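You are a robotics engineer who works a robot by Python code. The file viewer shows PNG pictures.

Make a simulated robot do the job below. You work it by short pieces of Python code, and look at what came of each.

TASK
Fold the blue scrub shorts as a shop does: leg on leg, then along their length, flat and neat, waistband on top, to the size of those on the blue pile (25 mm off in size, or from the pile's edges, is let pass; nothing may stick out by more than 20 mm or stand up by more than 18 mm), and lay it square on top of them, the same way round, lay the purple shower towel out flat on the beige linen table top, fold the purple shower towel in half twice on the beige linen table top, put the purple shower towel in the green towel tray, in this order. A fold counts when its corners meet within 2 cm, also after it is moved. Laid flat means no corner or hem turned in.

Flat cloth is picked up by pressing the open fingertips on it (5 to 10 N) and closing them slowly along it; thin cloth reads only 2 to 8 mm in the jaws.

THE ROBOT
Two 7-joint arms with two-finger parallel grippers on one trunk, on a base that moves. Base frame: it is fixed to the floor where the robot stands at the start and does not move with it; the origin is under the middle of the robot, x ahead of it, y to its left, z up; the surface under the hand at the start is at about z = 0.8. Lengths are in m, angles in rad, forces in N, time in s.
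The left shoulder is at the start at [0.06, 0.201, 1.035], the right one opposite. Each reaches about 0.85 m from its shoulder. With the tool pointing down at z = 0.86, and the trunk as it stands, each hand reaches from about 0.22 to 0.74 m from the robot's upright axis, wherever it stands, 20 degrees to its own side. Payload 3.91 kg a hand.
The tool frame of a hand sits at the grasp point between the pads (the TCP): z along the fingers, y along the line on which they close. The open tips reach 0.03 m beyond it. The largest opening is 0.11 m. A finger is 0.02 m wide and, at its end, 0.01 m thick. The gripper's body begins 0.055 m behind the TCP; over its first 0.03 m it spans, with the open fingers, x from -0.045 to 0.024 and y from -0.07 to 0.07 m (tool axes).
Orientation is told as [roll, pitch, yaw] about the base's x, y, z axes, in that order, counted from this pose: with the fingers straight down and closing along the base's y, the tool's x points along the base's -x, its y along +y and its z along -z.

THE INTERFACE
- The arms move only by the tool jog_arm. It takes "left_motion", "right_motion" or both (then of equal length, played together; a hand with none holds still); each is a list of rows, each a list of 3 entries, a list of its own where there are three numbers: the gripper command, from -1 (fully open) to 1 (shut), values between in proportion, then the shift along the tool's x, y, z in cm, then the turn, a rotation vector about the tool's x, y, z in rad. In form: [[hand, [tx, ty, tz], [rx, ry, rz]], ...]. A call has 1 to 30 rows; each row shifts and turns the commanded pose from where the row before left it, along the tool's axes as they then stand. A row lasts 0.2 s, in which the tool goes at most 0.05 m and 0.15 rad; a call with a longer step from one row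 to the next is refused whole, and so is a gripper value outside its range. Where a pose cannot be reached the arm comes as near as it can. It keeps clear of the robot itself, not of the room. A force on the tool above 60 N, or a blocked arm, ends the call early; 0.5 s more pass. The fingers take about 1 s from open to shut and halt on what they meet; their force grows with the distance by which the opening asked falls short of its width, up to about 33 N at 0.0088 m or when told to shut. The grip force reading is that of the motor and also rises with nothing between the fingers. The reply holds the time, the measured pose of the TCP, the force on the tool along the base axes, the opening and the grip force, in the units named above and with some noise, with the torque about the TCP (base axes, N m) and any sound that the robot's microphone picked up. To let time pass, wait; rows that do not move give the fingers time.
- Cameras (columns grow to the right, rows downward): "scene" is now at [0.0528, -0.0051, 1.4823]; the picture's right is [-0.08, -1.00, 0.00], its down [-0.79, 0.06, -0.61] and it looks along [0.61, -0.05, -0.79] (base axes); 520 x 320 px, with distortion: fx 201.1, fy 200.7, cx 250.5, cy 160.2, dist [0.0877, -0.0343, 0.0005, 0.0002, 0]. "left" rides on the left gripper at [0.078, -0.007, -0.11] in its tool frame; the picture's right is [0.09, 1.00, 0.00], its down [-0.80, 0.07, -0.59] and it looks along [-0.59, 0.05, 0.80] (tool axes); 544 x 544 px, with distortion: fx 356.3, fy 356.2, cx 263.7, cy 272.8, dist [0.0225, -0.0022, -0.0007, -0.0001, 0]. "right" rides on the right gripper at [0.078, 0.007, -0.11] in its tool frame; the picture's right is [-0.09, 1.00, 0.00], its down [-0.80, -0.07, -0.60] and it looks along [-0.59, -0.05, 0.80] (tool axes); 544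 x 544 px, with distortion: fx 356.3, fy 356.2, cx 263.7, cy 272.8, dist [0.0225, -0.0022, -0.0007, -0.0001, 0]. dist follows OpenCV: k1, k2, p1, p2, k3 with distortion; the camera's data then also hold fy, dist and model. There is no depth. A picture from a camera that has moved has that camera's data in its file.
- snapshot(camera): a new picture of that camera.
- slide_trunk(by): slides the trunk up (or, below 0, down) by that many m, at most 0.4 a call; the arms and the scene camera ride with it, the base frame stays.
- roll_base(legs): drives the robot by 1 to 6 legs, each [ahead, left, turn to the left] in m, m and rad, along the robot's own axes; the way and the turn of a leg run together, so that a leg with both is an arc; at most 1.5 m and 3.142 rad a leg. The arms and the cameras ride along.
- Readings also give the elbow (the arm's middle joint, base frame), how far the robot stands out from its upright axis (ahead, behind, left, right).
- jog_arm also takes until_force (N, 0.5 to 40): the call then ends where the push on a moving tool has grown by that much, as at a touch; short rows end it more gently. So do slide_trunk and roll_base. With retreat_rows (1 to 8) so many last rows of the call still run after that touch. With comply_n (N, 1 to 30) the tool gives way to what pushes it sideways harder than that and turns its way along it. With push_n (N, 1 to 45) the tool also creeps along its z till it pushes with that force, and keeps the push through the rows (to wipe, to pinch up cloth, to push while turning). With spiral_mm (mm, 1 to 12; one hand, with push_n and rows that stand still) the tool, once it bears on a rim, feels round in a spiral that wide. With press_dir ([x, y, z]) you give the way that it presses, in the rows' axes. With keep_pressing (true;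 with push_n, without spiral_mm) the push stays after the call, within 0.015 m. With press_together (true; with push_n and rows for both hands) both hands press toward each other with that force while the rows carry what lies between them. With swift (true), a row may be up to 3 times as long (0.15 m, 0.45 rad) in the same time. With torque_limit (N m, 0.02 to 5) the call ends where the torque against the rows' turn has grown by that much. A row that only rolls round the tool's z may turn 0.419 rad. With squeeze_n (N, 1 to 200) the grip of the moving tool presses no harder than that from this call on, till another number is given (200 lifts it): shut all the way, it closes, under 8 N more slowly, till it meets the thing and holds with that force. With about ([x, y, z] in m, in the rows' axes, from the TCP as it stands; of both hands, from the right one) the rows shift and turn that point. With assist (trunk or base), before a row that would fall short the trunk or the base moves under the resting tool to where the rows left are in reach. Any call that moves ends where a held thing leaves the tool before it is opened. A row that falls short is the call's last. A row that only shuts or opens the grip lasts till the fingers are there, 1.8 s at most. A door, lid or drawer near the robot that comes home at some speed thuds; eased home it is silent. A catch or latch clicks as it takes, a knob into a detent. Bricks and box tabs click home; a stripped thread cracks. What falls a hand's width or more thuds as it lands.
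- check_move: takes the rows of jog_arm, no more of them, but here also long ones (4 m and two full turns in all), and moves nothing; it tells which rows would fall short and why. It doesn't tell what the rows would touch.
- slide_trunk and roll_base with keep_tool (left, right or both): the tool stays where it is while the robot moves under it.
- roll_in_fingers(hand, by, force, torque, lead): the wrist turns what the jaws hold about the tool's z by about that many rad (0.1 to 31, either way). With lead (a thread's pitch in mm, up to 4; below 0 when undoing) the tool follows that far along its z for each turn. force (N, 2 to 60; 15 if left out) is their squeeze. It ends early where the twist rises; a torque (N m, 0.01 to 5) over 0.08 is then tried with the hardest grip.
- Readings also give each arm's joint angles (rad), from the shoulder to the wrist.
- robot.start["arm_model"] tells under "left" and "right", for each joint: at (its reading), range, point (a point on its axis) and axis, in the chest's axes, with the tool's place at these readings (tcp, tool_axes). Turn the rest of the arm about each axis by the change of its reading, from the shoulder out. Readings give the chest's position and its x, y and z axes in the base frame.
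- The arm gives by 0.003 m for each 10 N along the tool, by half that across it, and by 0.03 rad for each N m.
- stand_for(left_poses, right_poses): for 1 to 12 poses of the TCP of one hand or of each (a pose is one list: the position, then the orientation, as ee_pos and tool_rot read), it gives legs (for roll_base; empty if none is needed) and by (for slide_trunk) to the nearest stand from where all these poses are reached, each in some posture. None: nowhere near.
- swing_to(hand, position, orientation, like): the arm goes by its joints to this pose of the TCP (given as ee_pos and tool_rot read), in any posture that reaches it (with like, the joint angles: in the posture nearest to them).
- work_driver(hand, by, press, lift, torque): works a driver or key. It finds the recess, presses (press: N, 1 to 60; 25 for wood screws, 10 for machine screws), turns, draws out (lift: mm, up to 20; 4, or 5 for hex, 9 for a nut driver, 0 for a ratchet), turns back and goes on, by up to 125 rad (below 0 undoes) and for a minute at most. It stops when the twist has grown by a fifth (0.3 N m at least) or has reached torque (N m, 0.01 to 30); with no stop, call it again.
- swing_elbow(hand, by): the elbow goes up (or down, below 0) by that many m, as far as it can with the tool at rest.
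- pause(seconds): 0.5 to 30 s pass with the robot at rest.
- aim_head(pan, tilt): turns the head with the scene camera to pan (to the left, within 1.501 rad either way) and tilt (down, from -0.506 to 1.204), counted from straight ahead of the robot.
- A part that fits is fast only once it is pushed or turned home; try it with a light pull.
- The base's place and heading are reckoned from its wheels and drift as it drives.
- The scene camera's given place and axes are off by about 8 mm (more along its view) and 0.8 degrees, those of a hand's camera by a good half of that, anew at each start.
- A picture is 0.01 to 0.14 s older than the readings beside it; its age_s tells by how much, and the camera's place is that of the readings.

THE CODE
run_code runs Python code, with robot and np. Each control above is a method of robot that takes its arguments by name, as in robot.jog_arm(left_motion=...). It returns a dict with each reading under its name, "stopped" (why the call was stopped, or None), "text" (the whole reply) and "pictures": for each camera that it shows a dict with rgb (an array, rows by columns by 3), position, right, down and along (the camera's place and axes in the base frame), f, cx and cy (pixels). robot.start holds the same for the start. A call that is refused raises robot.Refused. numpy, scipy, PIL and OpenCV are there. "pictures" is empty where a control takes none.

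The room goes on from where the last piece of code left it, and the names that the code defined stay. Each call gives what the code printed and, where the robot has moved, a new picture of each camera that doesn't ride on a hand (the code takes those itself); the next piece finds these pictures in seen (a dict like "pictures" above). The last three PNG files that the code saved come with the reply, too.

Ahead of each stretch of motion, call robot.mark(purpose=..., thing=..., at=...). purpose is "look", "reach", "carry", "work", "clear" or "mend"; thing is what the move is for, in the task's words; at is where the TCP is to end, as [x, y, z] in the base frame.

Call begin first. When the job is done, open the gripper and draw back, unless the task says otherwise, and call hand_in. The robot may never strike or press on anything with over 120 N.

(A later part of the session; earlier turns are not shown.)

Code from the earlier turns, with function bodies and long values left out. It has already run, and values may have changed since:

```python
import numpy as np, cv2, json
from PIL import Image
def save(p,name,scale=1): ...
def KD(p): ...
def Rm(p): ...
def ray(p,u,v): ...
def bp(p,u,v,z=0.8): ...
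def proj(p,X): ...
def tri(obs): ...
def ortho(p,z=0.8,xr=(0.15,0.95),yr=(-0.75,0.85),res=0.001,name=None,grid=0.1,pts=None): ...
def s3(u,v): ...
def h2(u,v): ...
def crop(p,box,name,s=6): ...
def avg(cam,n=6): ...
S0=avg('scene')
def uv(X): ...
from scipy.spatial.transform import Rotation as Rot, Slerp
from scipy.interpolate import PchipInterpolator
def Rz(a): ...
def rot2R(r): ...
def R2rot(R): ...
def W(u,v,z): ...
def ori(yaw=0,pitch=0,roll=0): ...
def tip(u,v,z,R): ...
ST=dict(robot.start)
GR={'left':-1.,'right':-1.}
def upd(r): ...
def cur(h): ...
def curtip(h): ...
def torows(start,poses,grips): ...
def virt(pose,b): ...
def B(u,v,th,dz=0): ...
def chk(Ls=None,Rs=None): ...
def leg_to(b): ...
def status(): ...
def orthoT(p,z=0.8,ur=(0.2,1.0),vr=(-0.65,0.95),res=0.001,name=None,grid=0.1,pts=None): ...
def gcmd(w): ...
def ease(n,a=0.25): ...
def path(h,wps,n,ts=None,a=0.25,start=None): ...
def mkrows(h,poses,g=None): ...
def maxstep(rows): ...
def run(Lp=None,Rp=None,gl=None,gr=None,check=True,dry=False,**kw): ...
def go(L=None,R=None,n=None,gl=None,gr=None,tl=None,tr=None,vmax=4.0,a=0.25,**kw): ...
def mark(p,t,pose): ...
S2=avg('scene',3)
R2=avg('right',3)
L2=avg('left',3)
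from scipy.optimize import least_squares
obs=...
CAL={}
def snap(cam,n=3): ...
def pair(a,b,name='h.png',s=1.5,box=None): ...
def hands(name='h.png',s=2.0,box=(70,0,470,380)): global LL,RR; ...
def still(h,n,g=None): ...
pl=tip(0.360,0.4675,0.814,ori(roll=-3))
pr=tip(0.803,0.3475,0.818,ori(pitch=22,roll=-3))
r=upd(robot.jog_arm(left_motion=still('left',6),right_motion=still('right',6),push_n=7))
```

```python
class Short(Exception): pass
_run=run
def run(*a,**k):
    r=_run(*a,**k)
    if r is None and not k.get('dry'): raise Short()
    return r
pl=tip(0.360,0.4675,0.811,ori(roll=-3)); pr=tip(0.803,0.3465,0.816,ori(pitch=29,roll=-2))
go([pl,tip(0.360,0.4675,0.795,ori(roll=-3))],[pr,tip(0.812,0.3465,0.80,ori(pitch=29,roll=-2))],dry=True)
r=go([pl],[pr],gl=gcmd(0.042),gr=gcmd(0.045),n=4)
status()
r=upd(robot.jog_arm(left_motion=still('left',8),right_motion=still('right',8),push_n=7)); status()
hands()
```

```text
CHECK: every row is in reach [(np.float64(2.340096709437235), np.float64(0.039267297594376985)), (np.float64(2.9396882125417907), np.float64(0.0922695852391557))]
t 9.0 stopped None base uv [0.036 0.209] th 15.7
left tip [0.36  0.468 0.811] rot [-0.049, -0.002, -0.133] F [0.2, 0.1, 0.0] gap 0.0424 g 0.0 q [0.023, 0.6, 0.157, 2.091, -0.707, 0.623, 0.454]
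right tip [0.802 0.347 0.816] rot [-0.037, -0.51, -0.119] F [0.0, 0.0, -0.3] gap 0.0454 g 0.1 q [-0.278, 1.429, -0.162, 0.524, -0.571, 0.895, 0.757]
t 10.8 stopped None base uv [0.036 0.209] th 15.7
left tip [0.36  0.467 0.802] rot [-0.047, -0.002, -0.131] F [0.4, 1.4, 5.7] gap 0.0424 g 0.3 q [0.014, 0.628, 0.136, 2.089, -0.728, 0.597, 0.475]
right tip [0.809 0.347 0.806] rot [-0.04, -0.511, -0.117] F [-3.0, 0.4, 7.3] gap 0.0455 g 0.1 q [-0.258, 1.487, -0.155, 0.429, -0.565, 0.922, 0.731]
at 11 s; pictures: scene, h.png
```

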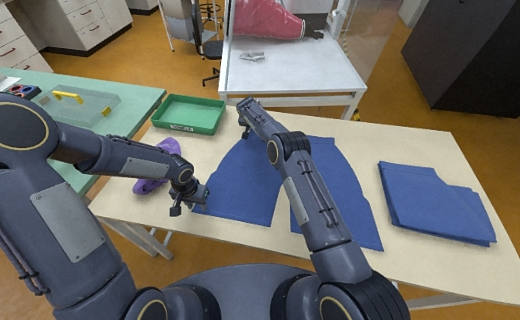

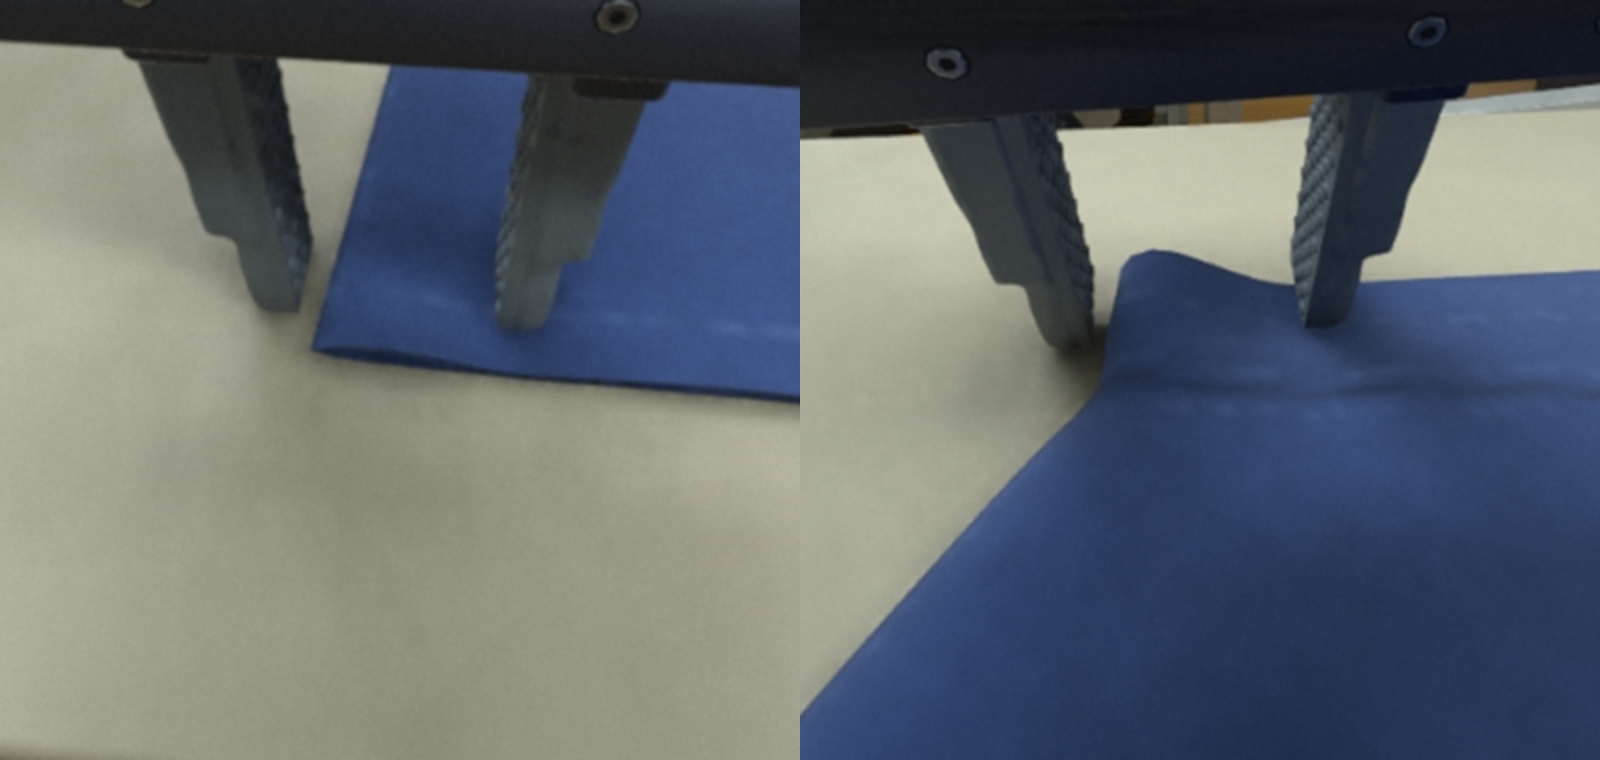

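```python
def pinch_rows(h,shift=(0,0),step=0.0055):
    w0=ST[h+'_finger_gap']; n=max(2,int(np.ceil((w0-0.013)/step)))
    return w0,n
def pinch(hs,shifts,push=7,n=6,**kw):
    m={}
    for h,s in zip(hs,shifts):
        w0=ST[h+'_finger_gap']; p,R=cur(h); d=W(s[0],s[1],0)
        ws=list(np.linspace(w0,0.014,n+1)[1:])+[0,0,0,0,0]
        fr=[0]+[(w0-w)/w0 for w in ws[:-1]]
        m[h+'_motion']=torows((p,R),[(p+d*f,R) for f in fr],[gcmd(w) for w in ws]); GR[h]=1.
    return upd(robot.jog_arm(**m,push_n=push,**kw))
mark('work','blue scrub shorts',cur('left')[0]+W(0,-0.011,0))
r=pinch(['left','right'],[(0,-0.011),(0,-0.012)]); status(); hands()
```

```text
t 18.1 stopped None base uv [0.036 0.21 ] th 15.7
left tip [0.36  0.457 0.802] rot [-0.051, -0.005, -0.134] F [1.8, 1.1, 5.6] gap 0.005 g 5.8 q [-0.016, 0.632, 0.136, 2.098, -0.726, 0.588, 0.499]
right tip [0.81  0.336 0.807] rot [-0.038, -0.513, -0.119] F [0.3, 2.5, 7.9] gap 0.0065 g 9.2 q [-0.251, 1.447, -0.162, 0.503, -0.567, 0.881, 0.737]
at 18 s; pictures: scene, h.png
```

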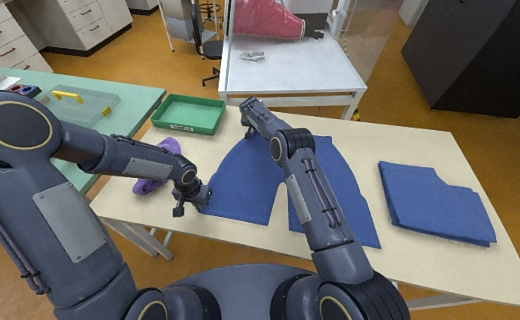

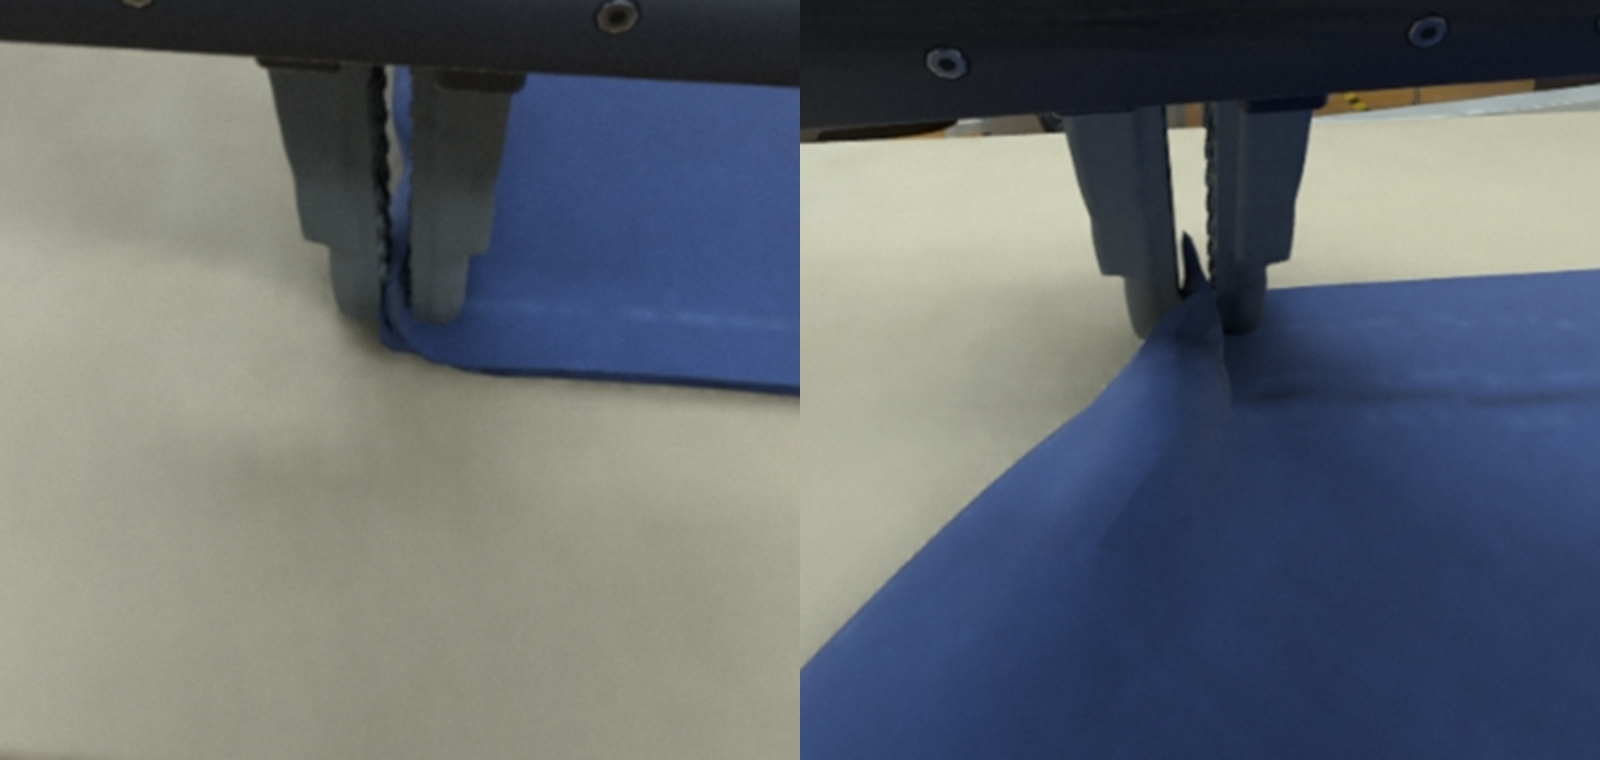

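```python
vc=0.175
Lw=[tip(0.361,vc+0.272,0.86,ori(roll=-3)),tip(0.362,vc+0.235,0.935,ori(roll=0)),tip(0.363,vc+0.17,0.995,ori(roll=3))]
Rw=[tip(0.808,vc+0.155,0.838,ori(pitch=29,roll=-1)),tip(0.807,vc+0.139,0.872,ori(pitch=29,roll=2)),tip(0.806,vc+0.115,0.90,ori(pitch=29,roll=6))]
mark('work','blue scrub shorts',Lw[-1])
r=go(Lw,Rw,n=13,tl=[.28,.62,1],tr=[.28,.62,1]); status(); hands(s=1.5,box=(0,0,544,400))
S3=snap('scene'); crop(S3,(130,70,420,280),'a.png',5)
```

```text
t 21.2 stopped None base uv [0.036 0.209] th 15.7
left tip [0.363 0.344 0.993] rot [0.047, 0.002, -0.134] F [0.3, 0.0, -0.8] gap 0.0028 g 32.9 q [-0.375, 0.394, 0.37, 1.862, -0.469, 1.22, 0.695]
right tip [0.806 0.288 0.895] rot [0.117, -0.503, -0.187] F [-0.4, 0.6, -0.6] gap 0.0062 g 8.3 q [-0.194, 1.121, -0.094, 0.817, -0.501, 0.789, 0.656]
at 21 s; pictures: scene, h.png, a.png
```

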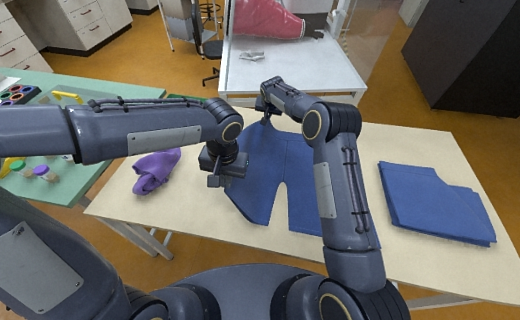

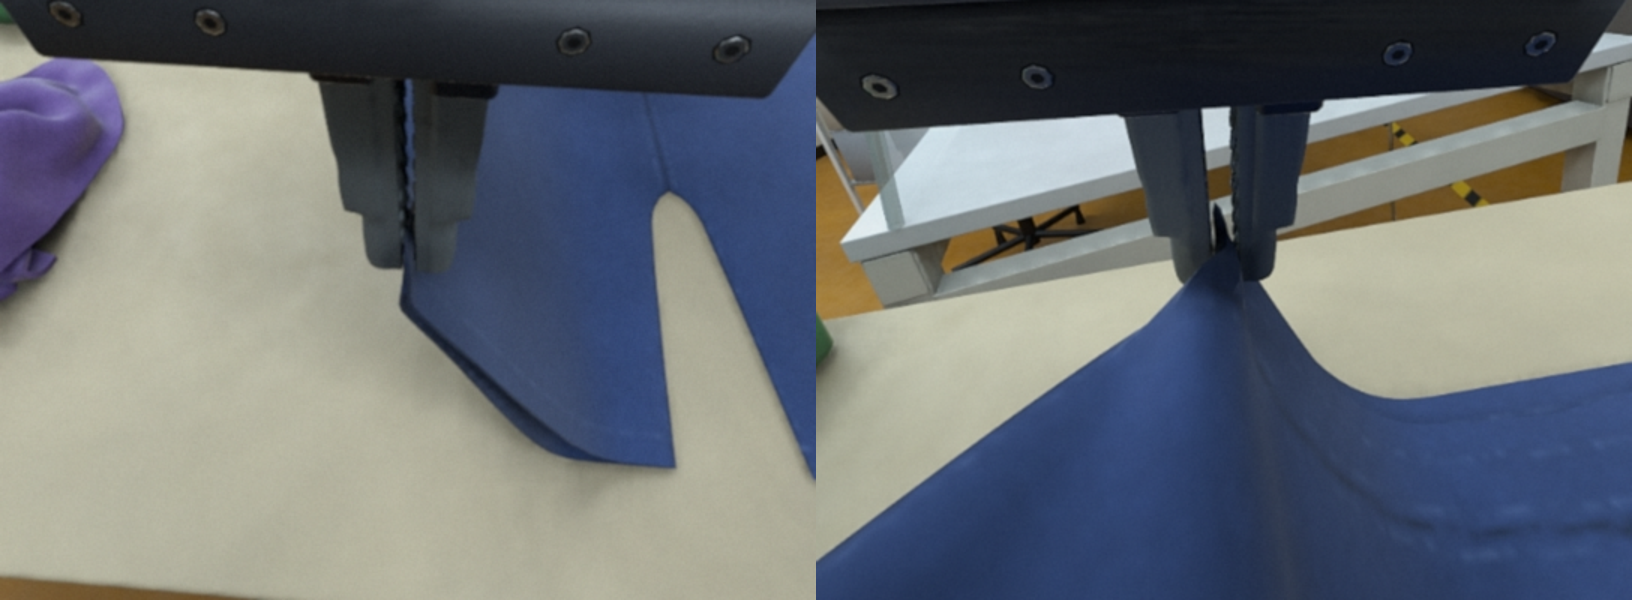

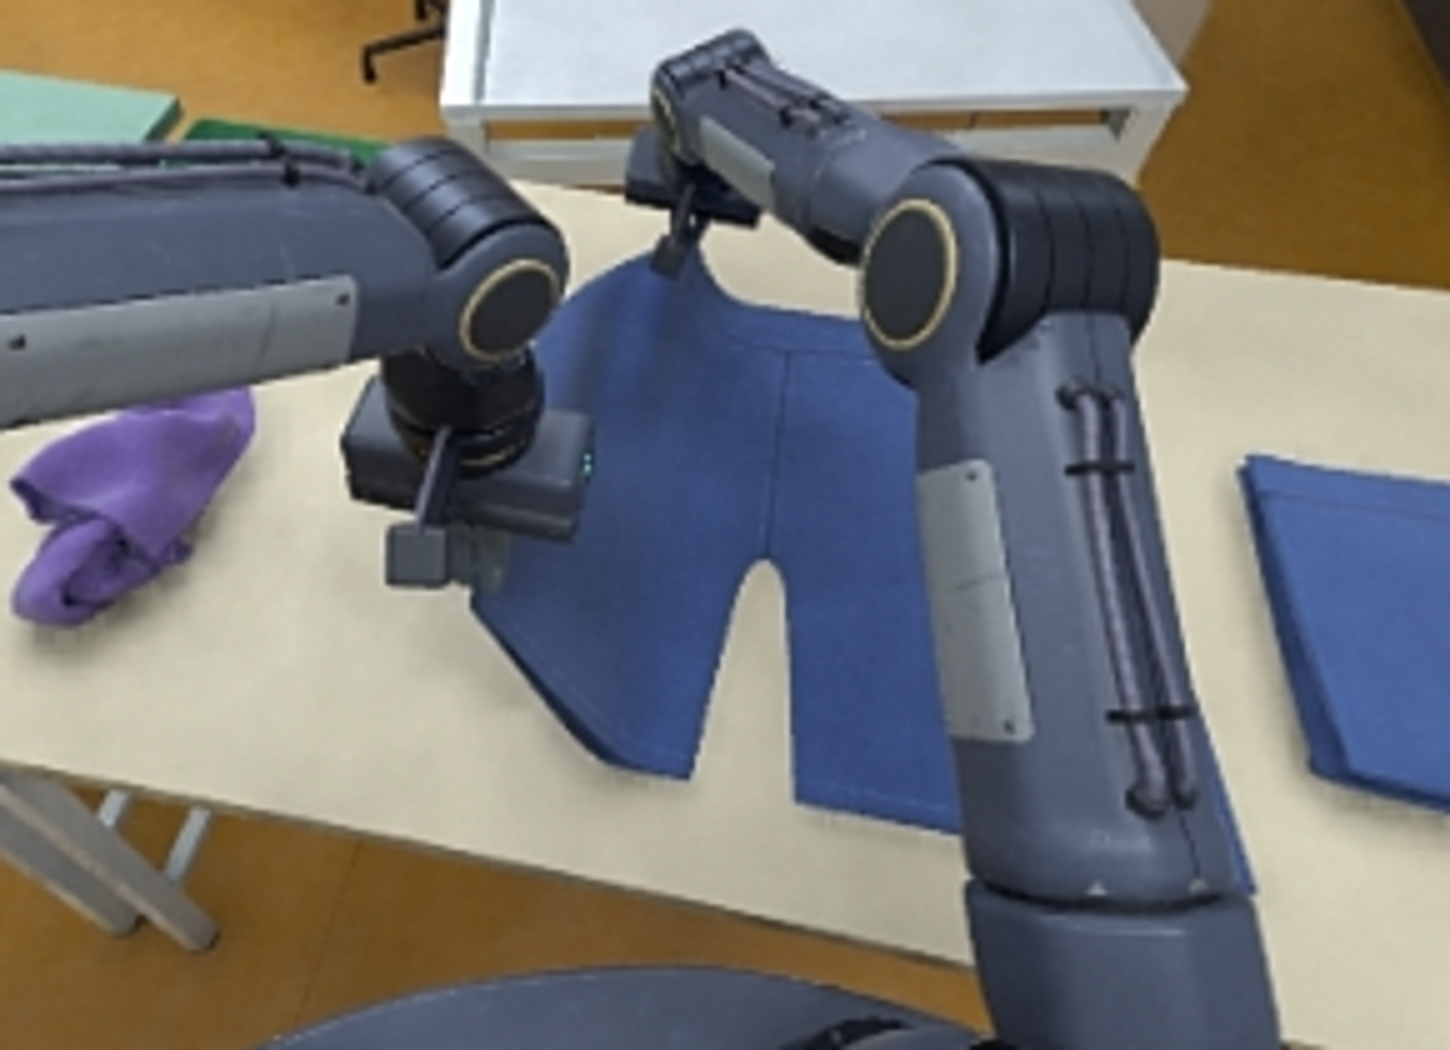

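```python
orthoT(S3,0.803,(0.25,0.9),(-0.25,0.55),0.0007,'a.png',0.05)
orthoT(LL,0.803,(0.25,0.9),(-0.25,0.55),0.0007,'b.png',0.05)
orthoT(RR,0.803,(0.25,0.9),(-0.25,0.55),0.0007,'c.png',0.05);
```

```text
at 21 s; pictures: a.png, b.png, c.png
```

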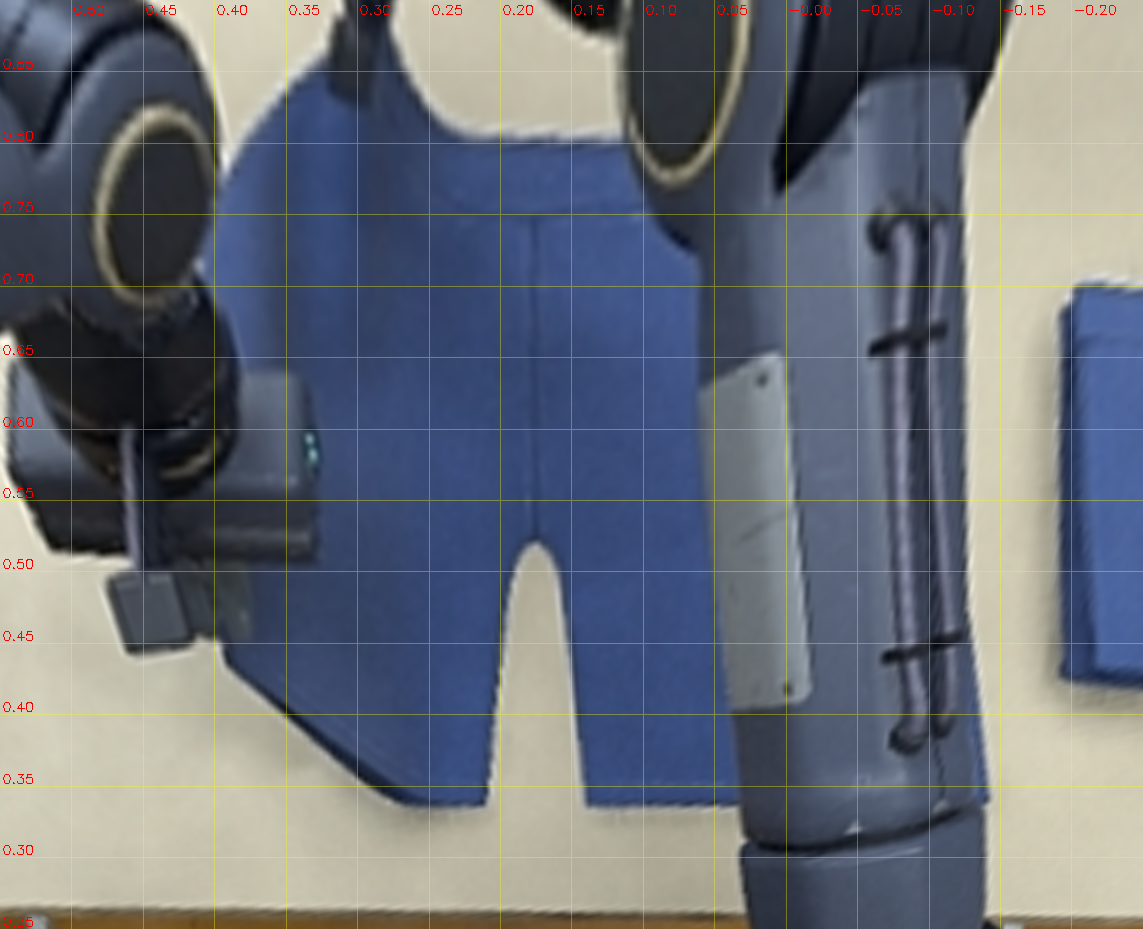

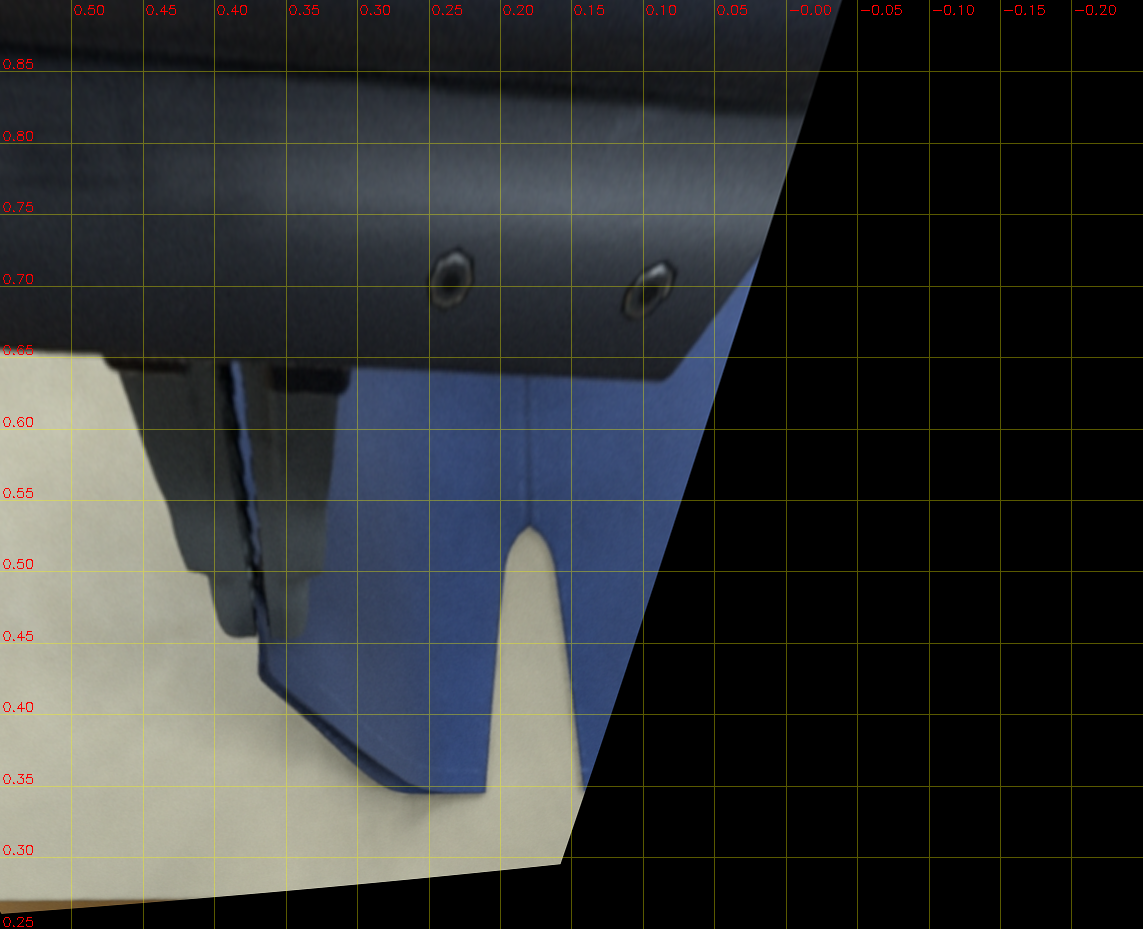

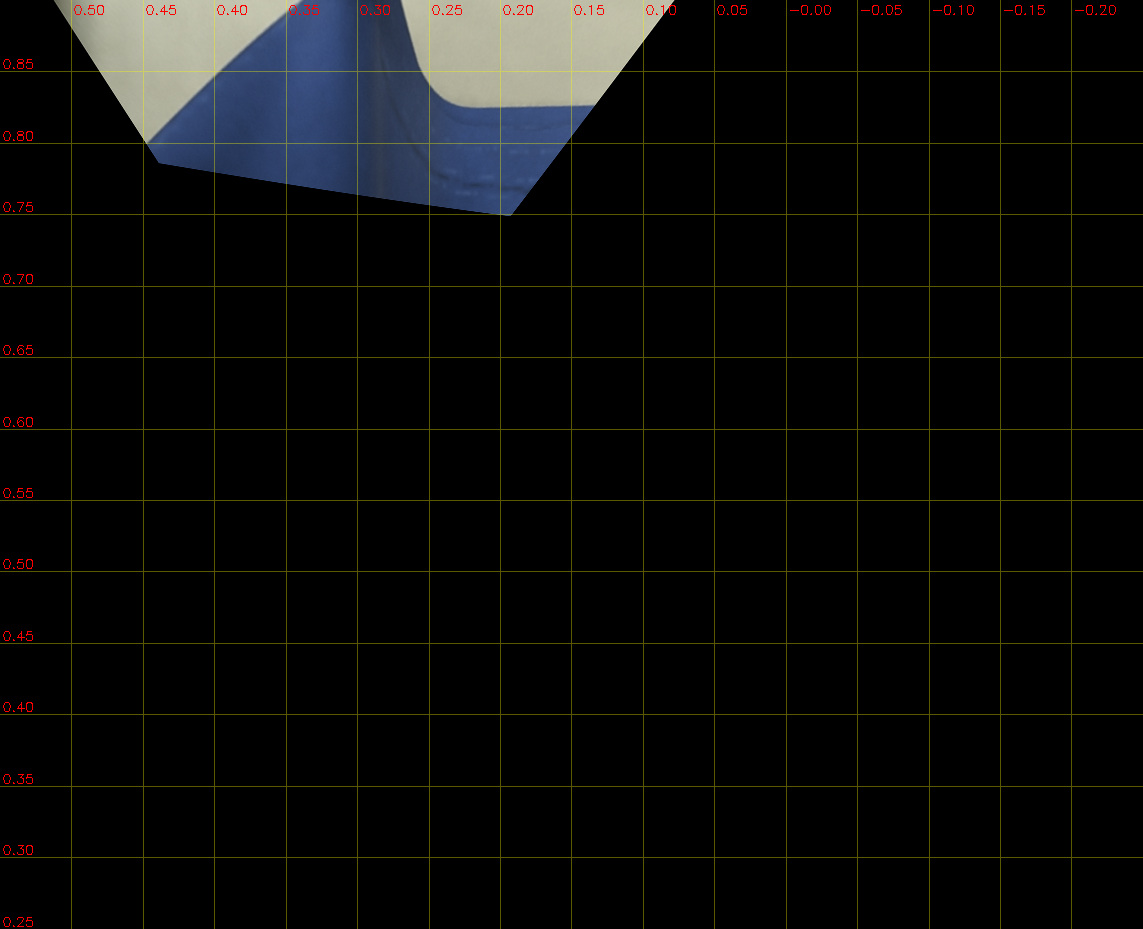

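```python
vc=0.178
b1=B(0.032,-0.012,15.7)
mark('work','blue scrub shorts',cur('left')[0]+W(0,-0.222,0))
r=upd(robot.roll_base(legs=[leg_to(b1)])); status(); hands(s=1.5,box=(0,0,544,400))
S4=snap('scene'); crop(S4,(110,70,400,280),'a.png',5)
```

```text
t 23.5 stopped None base uv [ 0.027 -0.007] th 15.6
left tip [0.358 0.127 0.993] rot [0.052, 0.003, -0.133] F [0.7, -0.1, -0.7] gap 0.0028 g 33.3 q [-0.379, 0.398, 0.368, 1.861, -0.471, 1.225, 0.698]
right tip [0.802 0.071 0.895] rot [0.117, -0.504, -0.185] F [-0.4, 0.5, -0.6] gap 0.0062 g 8.3 q [-0.194, 1.121, -0.093, 0.817, -0.501, 0.789, 0.656]
at 24 s; pictures: scene, h.png, a.png
```

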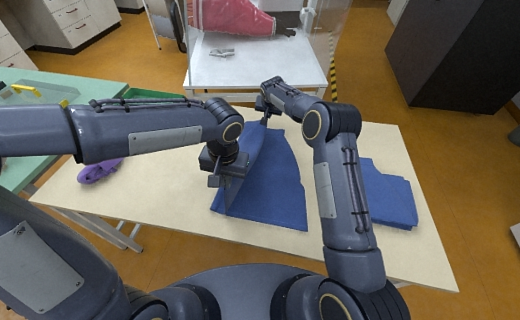

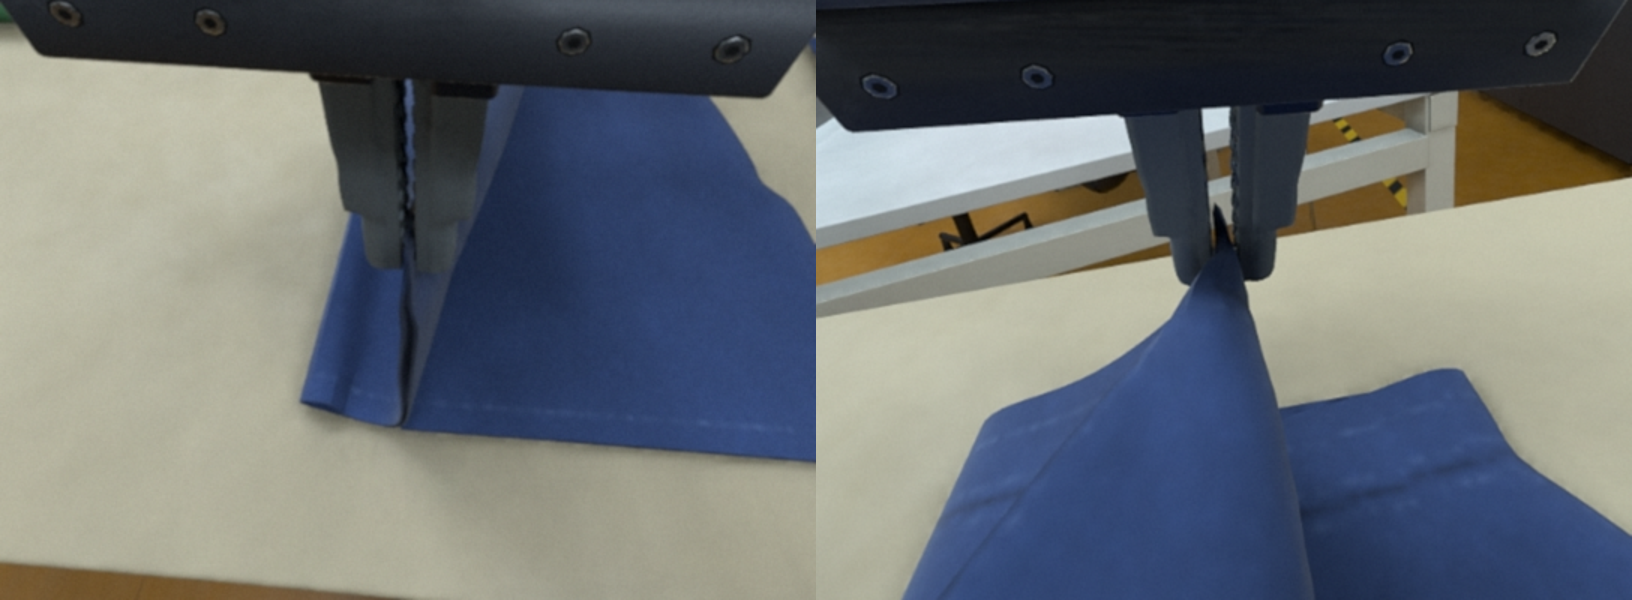

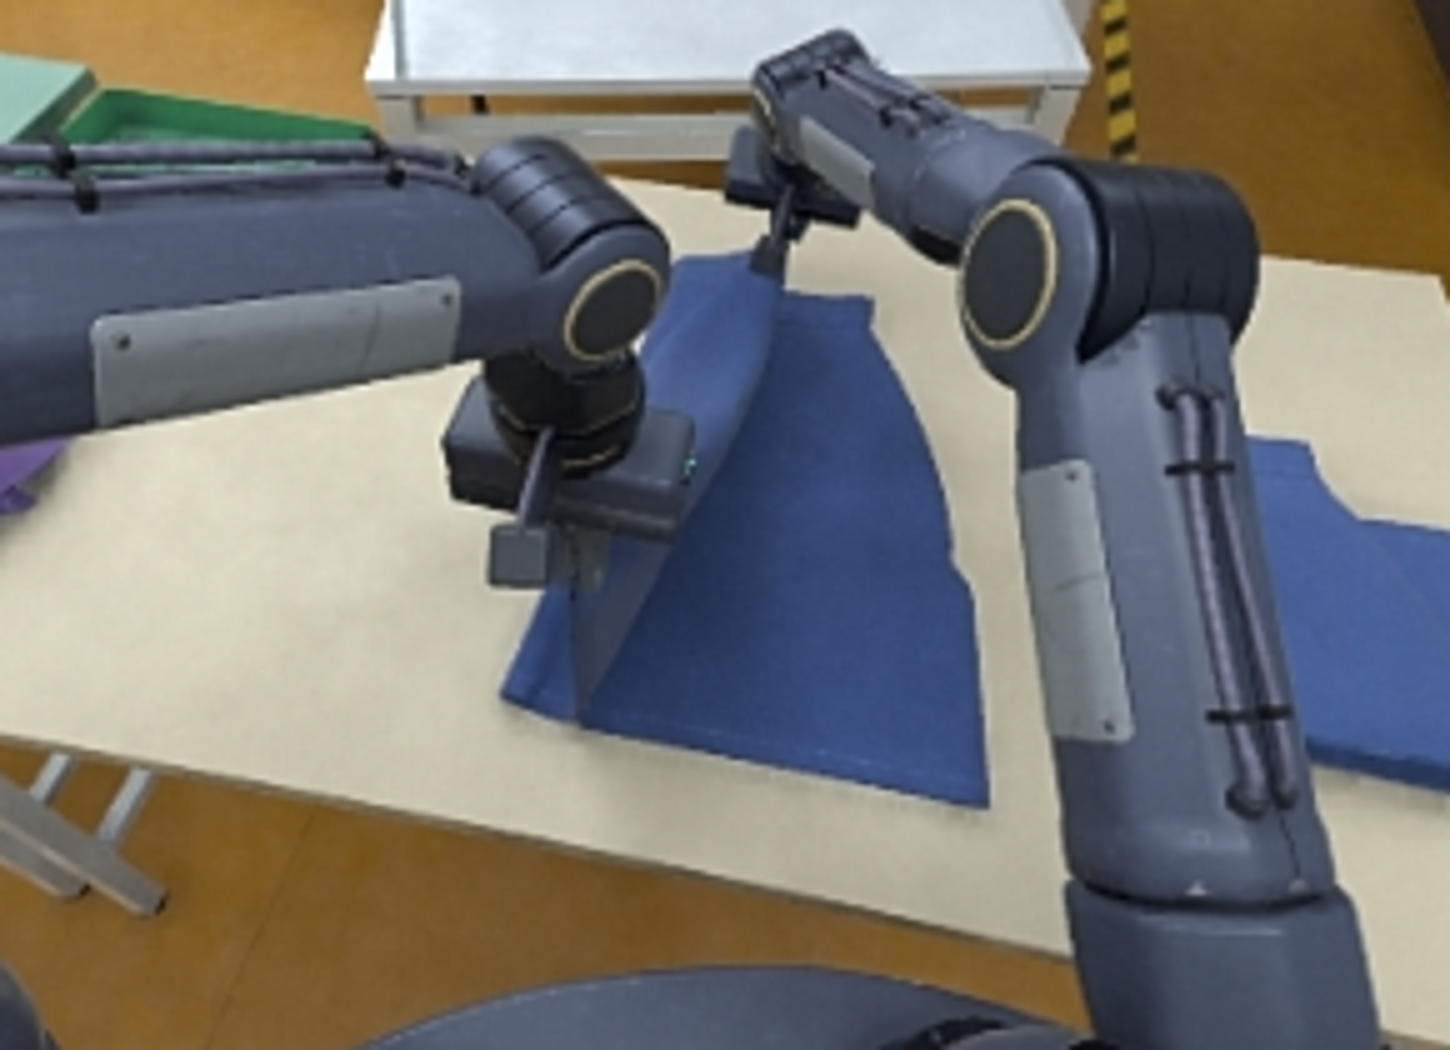

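```python
orthoT(S4,0.803,(0.25,0.9),(-0.25,0.3),0.0007,'a.png',0.05)
orthoT(LL,0.803,(0.25,0.6),(-0.25,0.3),0.0005,'b.png',0.05)
orthoT(RR,0.806,(0.7,0.9),(-0.1,0.25),0.0003,'c.png',0.02);
for bv in [-0.007,-0.1,-0.14,-0.17]:
  for rl in [15,25]:
    b=B(0.032,bv,15.6)
    print(bv,rl,chk([virt(tip(0.36,0.05,0.955,ori(roll=10)),b),virt(tip(0.36,-0.105,0.815,ori(roll=rl)),b)],[virt(tip(0.805,0.035,0.85,ori(pitch=29,roll=22)),b),virt(tip(0.805,0.015,0.82,ori(pitch=29,roll=25)),b)]))
```

```text
-0.007 15 left hand would fall short: row 2 (row 2: the arm would meet the other arm; short by 0.065 m and 0.035 rad; no clear posture reaches the last pose from here; it does with the base -0.1 m ahead and 0.0 to the left; it does with the tool turned by [-0.262, 0.035, 0.0] rad about the base axes; with assist the robot looks for a place from which the rows are in reach)
-0.007 25 left hand would fall short: row 2 (row 2: the arm would meet the other arm; short by 0.101 m and 0.122 rad; the last pose is in reach with the trunk moved by 0.05 m; with assist the robot looks for a place from which the rows are in reach)
-0.1 15 every row is in reach
-0.1 25 every row is in reach
-0.14 15 every row is in reach
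-0.14 25 every row is in reach
-0.17 15 every row is in reach
-0.17 25 every row is in reach
at 24 s; pictures: scene, a.png, b.png, c.png
```

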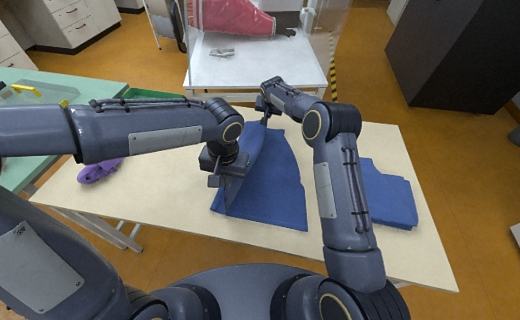

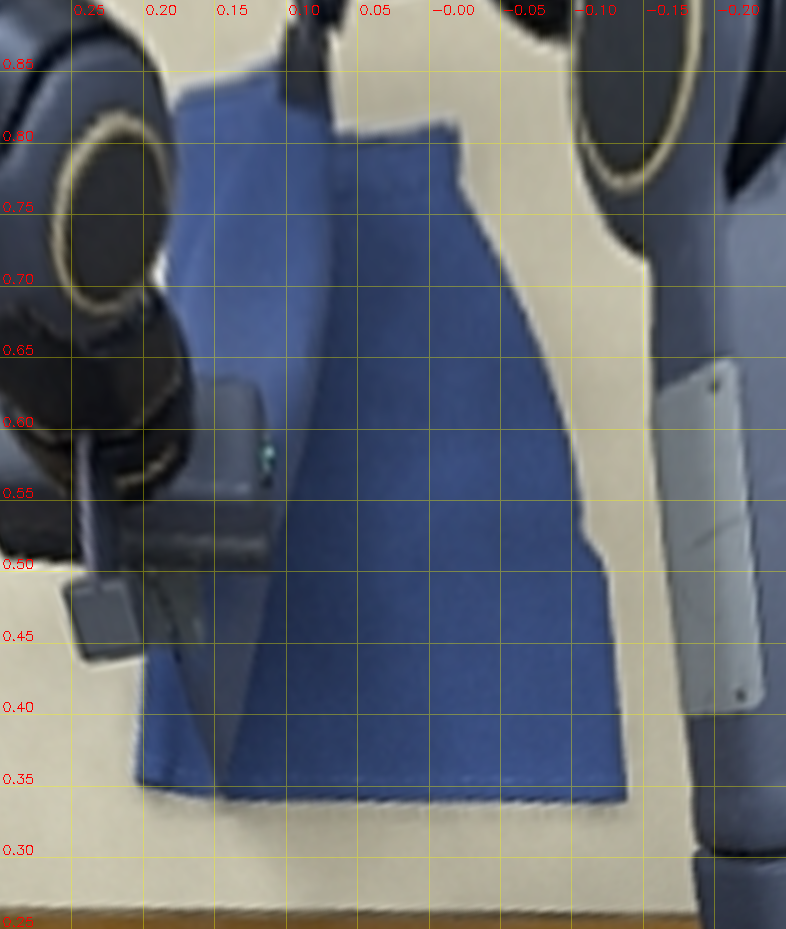

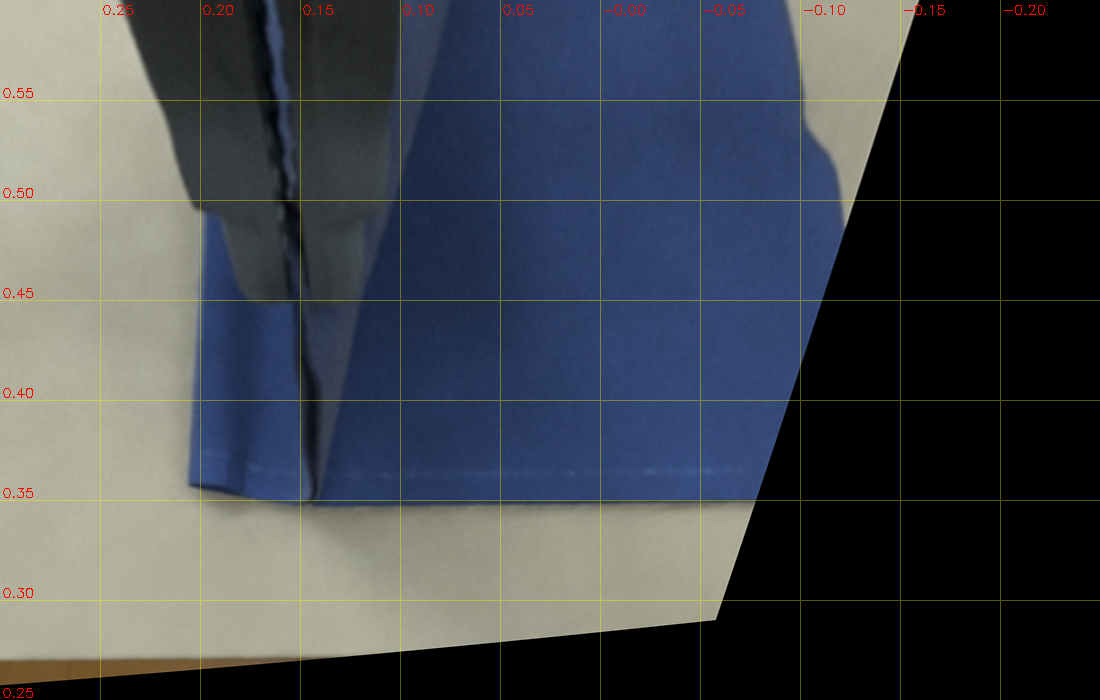

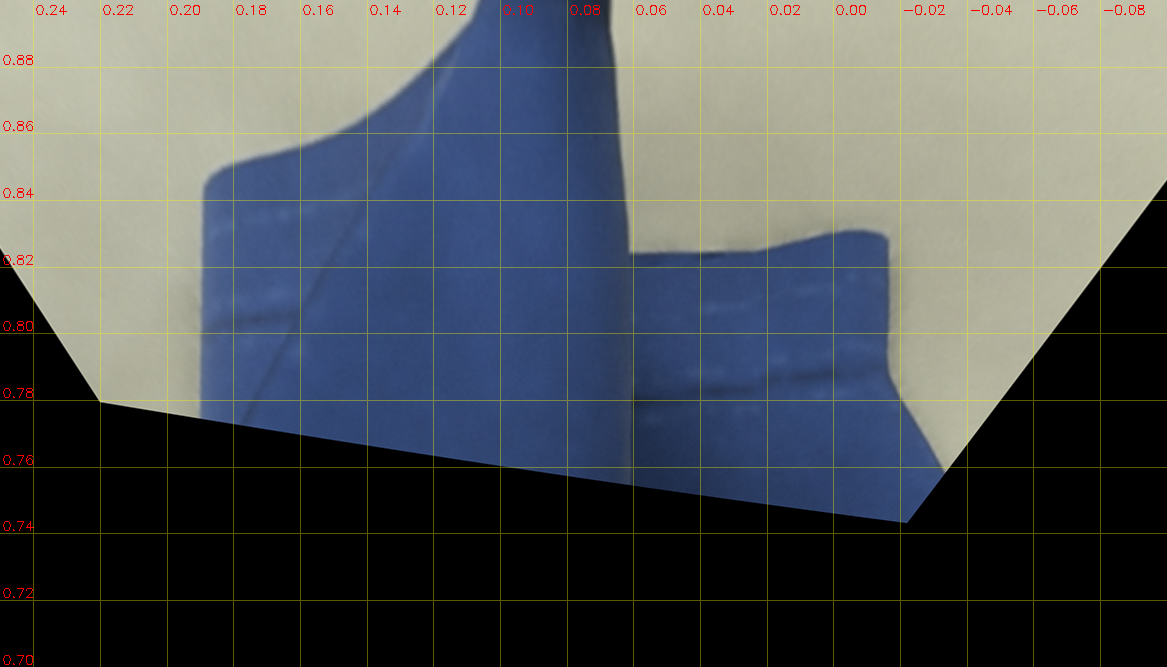

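```python
Lw=[tip(0.364,0.085,0.992,ori(roll=14)),tip(0.366,0.04,0.955,ori(roll=25))]
Rw=[tip(0.803,0.055,0.887,ori(pitch=27,roll=22)),tip(0.803,0.042,0.868,ori(pitch=25,roll=38))]
mark('work','blue scrub shorts',Lw[-1])
r=go(Lw,Rw,n=9,tl=[.5,1],tr=[.5,1]); status(); hands(s=1.5,box=(0,0,544,400))
S4=snap('scene'); crop(S4,(110,70,400,280),'a.png',5)
```

```text
t 27.3 stopped None base uv [ 0.027 -0.007] th 15.6
left tip [0.366 0.04  0.954] rot [0.436, -0.002, -0.136] F [0.6, -0.1, -0.4] gap 0.0028 g 33.0 q [-0.771, 0.799, 0.295, 1.639, -0.675, 1.463, 1.091]
right tip [0.803 0.042 0.867] rot [0.707, -0.339, -0.417] F [-0.3, 0.8, -0.5] gap 0.0054 g 5.3 q [0.276, 1.079, 0.391, 1.011, -0.19, 0.515, 0.272]
at 27 s; pictures: scene, h.png, a.png
```

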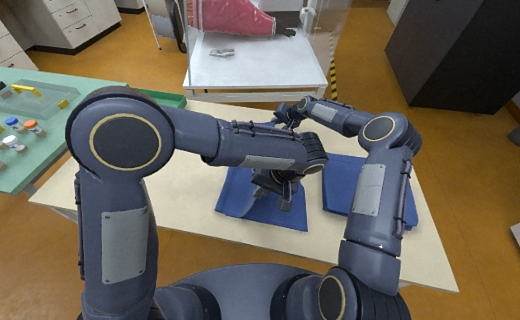

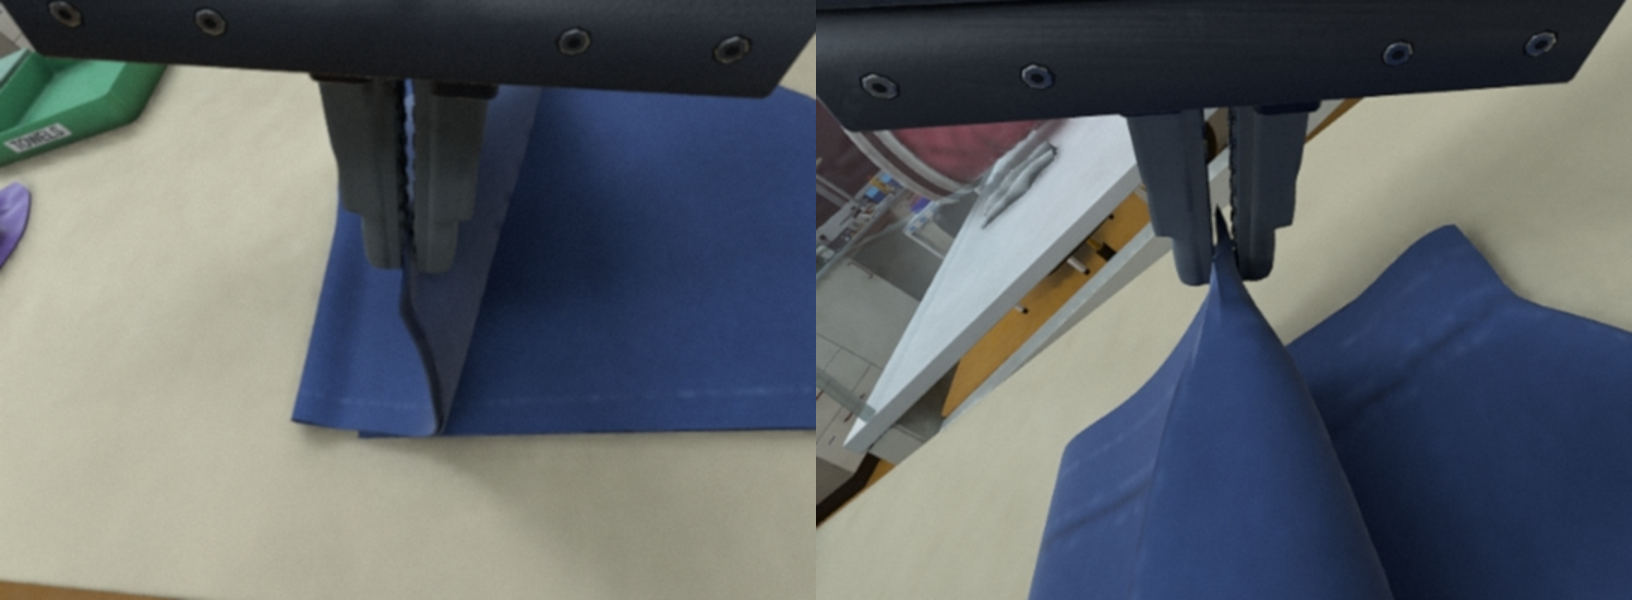

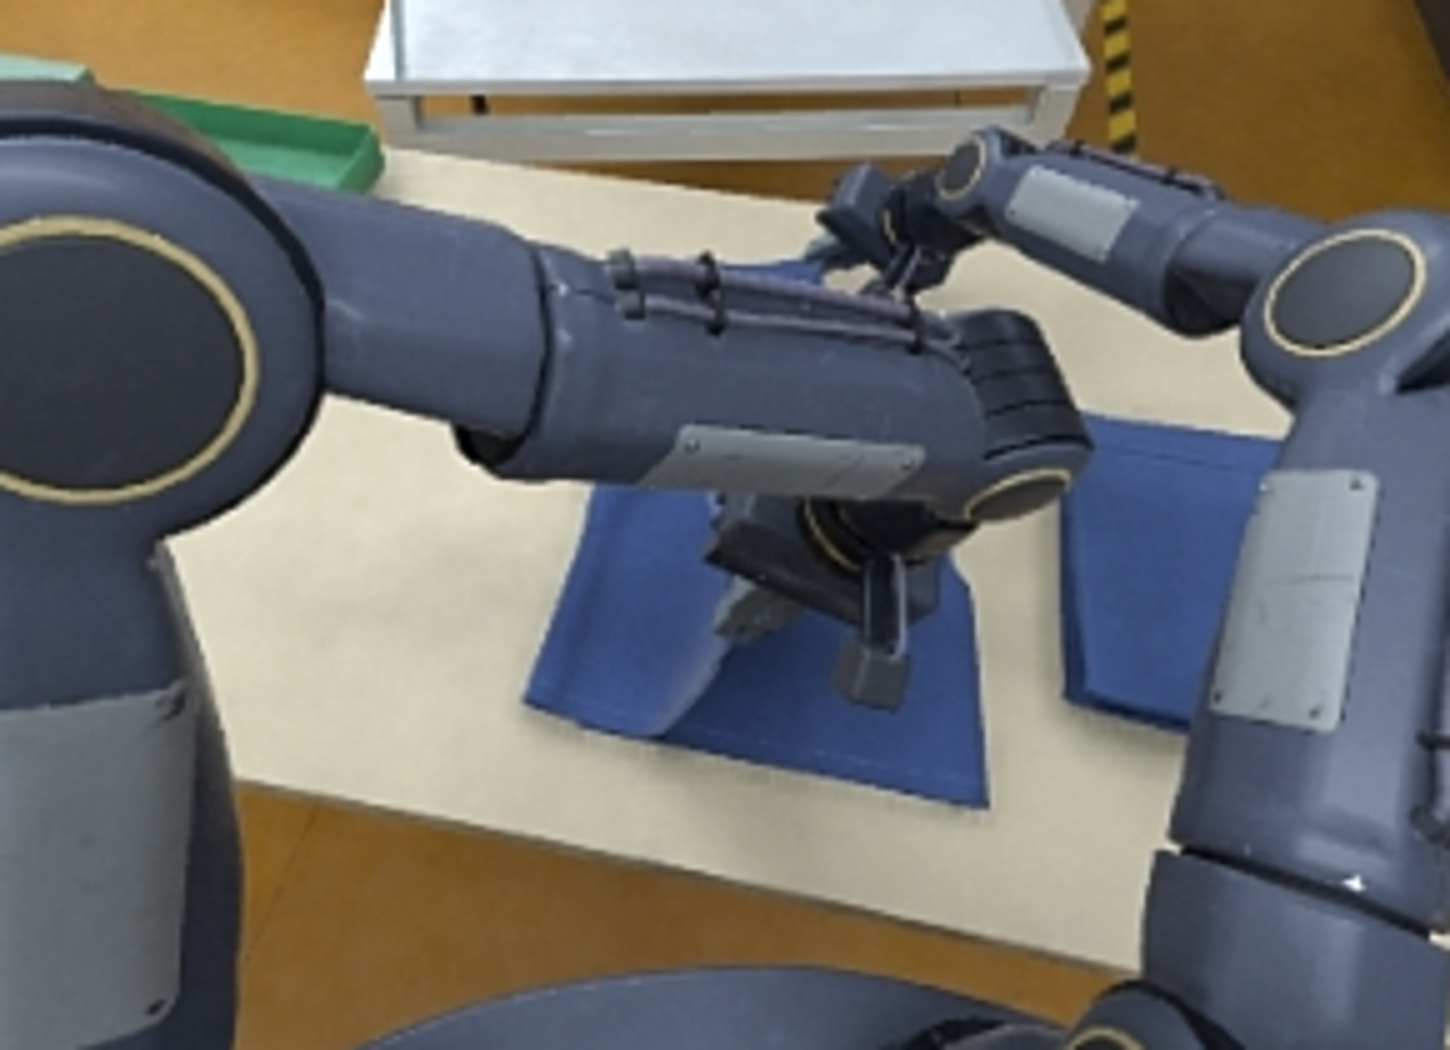

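```python
b1=B(0.032,-0.15,14)
mark('work','blue scrub shorts',cur('left')[0])
r=upd(robot.roll_base(legs=[leg_to(b1)],keep_tool='both')); status(); hands(s=1.5,box=(0,0,544,400))
S4=snap('scene'); crop(S4,(80,70,370,280),'a.png',5)
orthoT(LL,0.803,(0.25,0.6),(-0.25,0.3),0.0005,'b.png',0.05);
```

```text
t 30.8 stopped None base uv [ 0.032 -0.147] th 14.1
left tip [0.365 0.042 0.955] rot [0.436, 0.002, -0.136] F [0.7, -0.3, -0.3] gap 0.0028 g 33.1 q [-0.522, 0.508, 0.199, 1.937, -0.763, 1.311, 0.89]
right tip [0.802 0.045 0.868] rot [0.709, -0.339, -0.417] F [-0.2, 0.8, -0.2] gap 0.0054 g 5.5 q [-0.073, 1.299, 0.243, 0.693, -0.204, 0.56, 0.501]
at 31 s; pictures: scene, h.png, a.png, b.png
```

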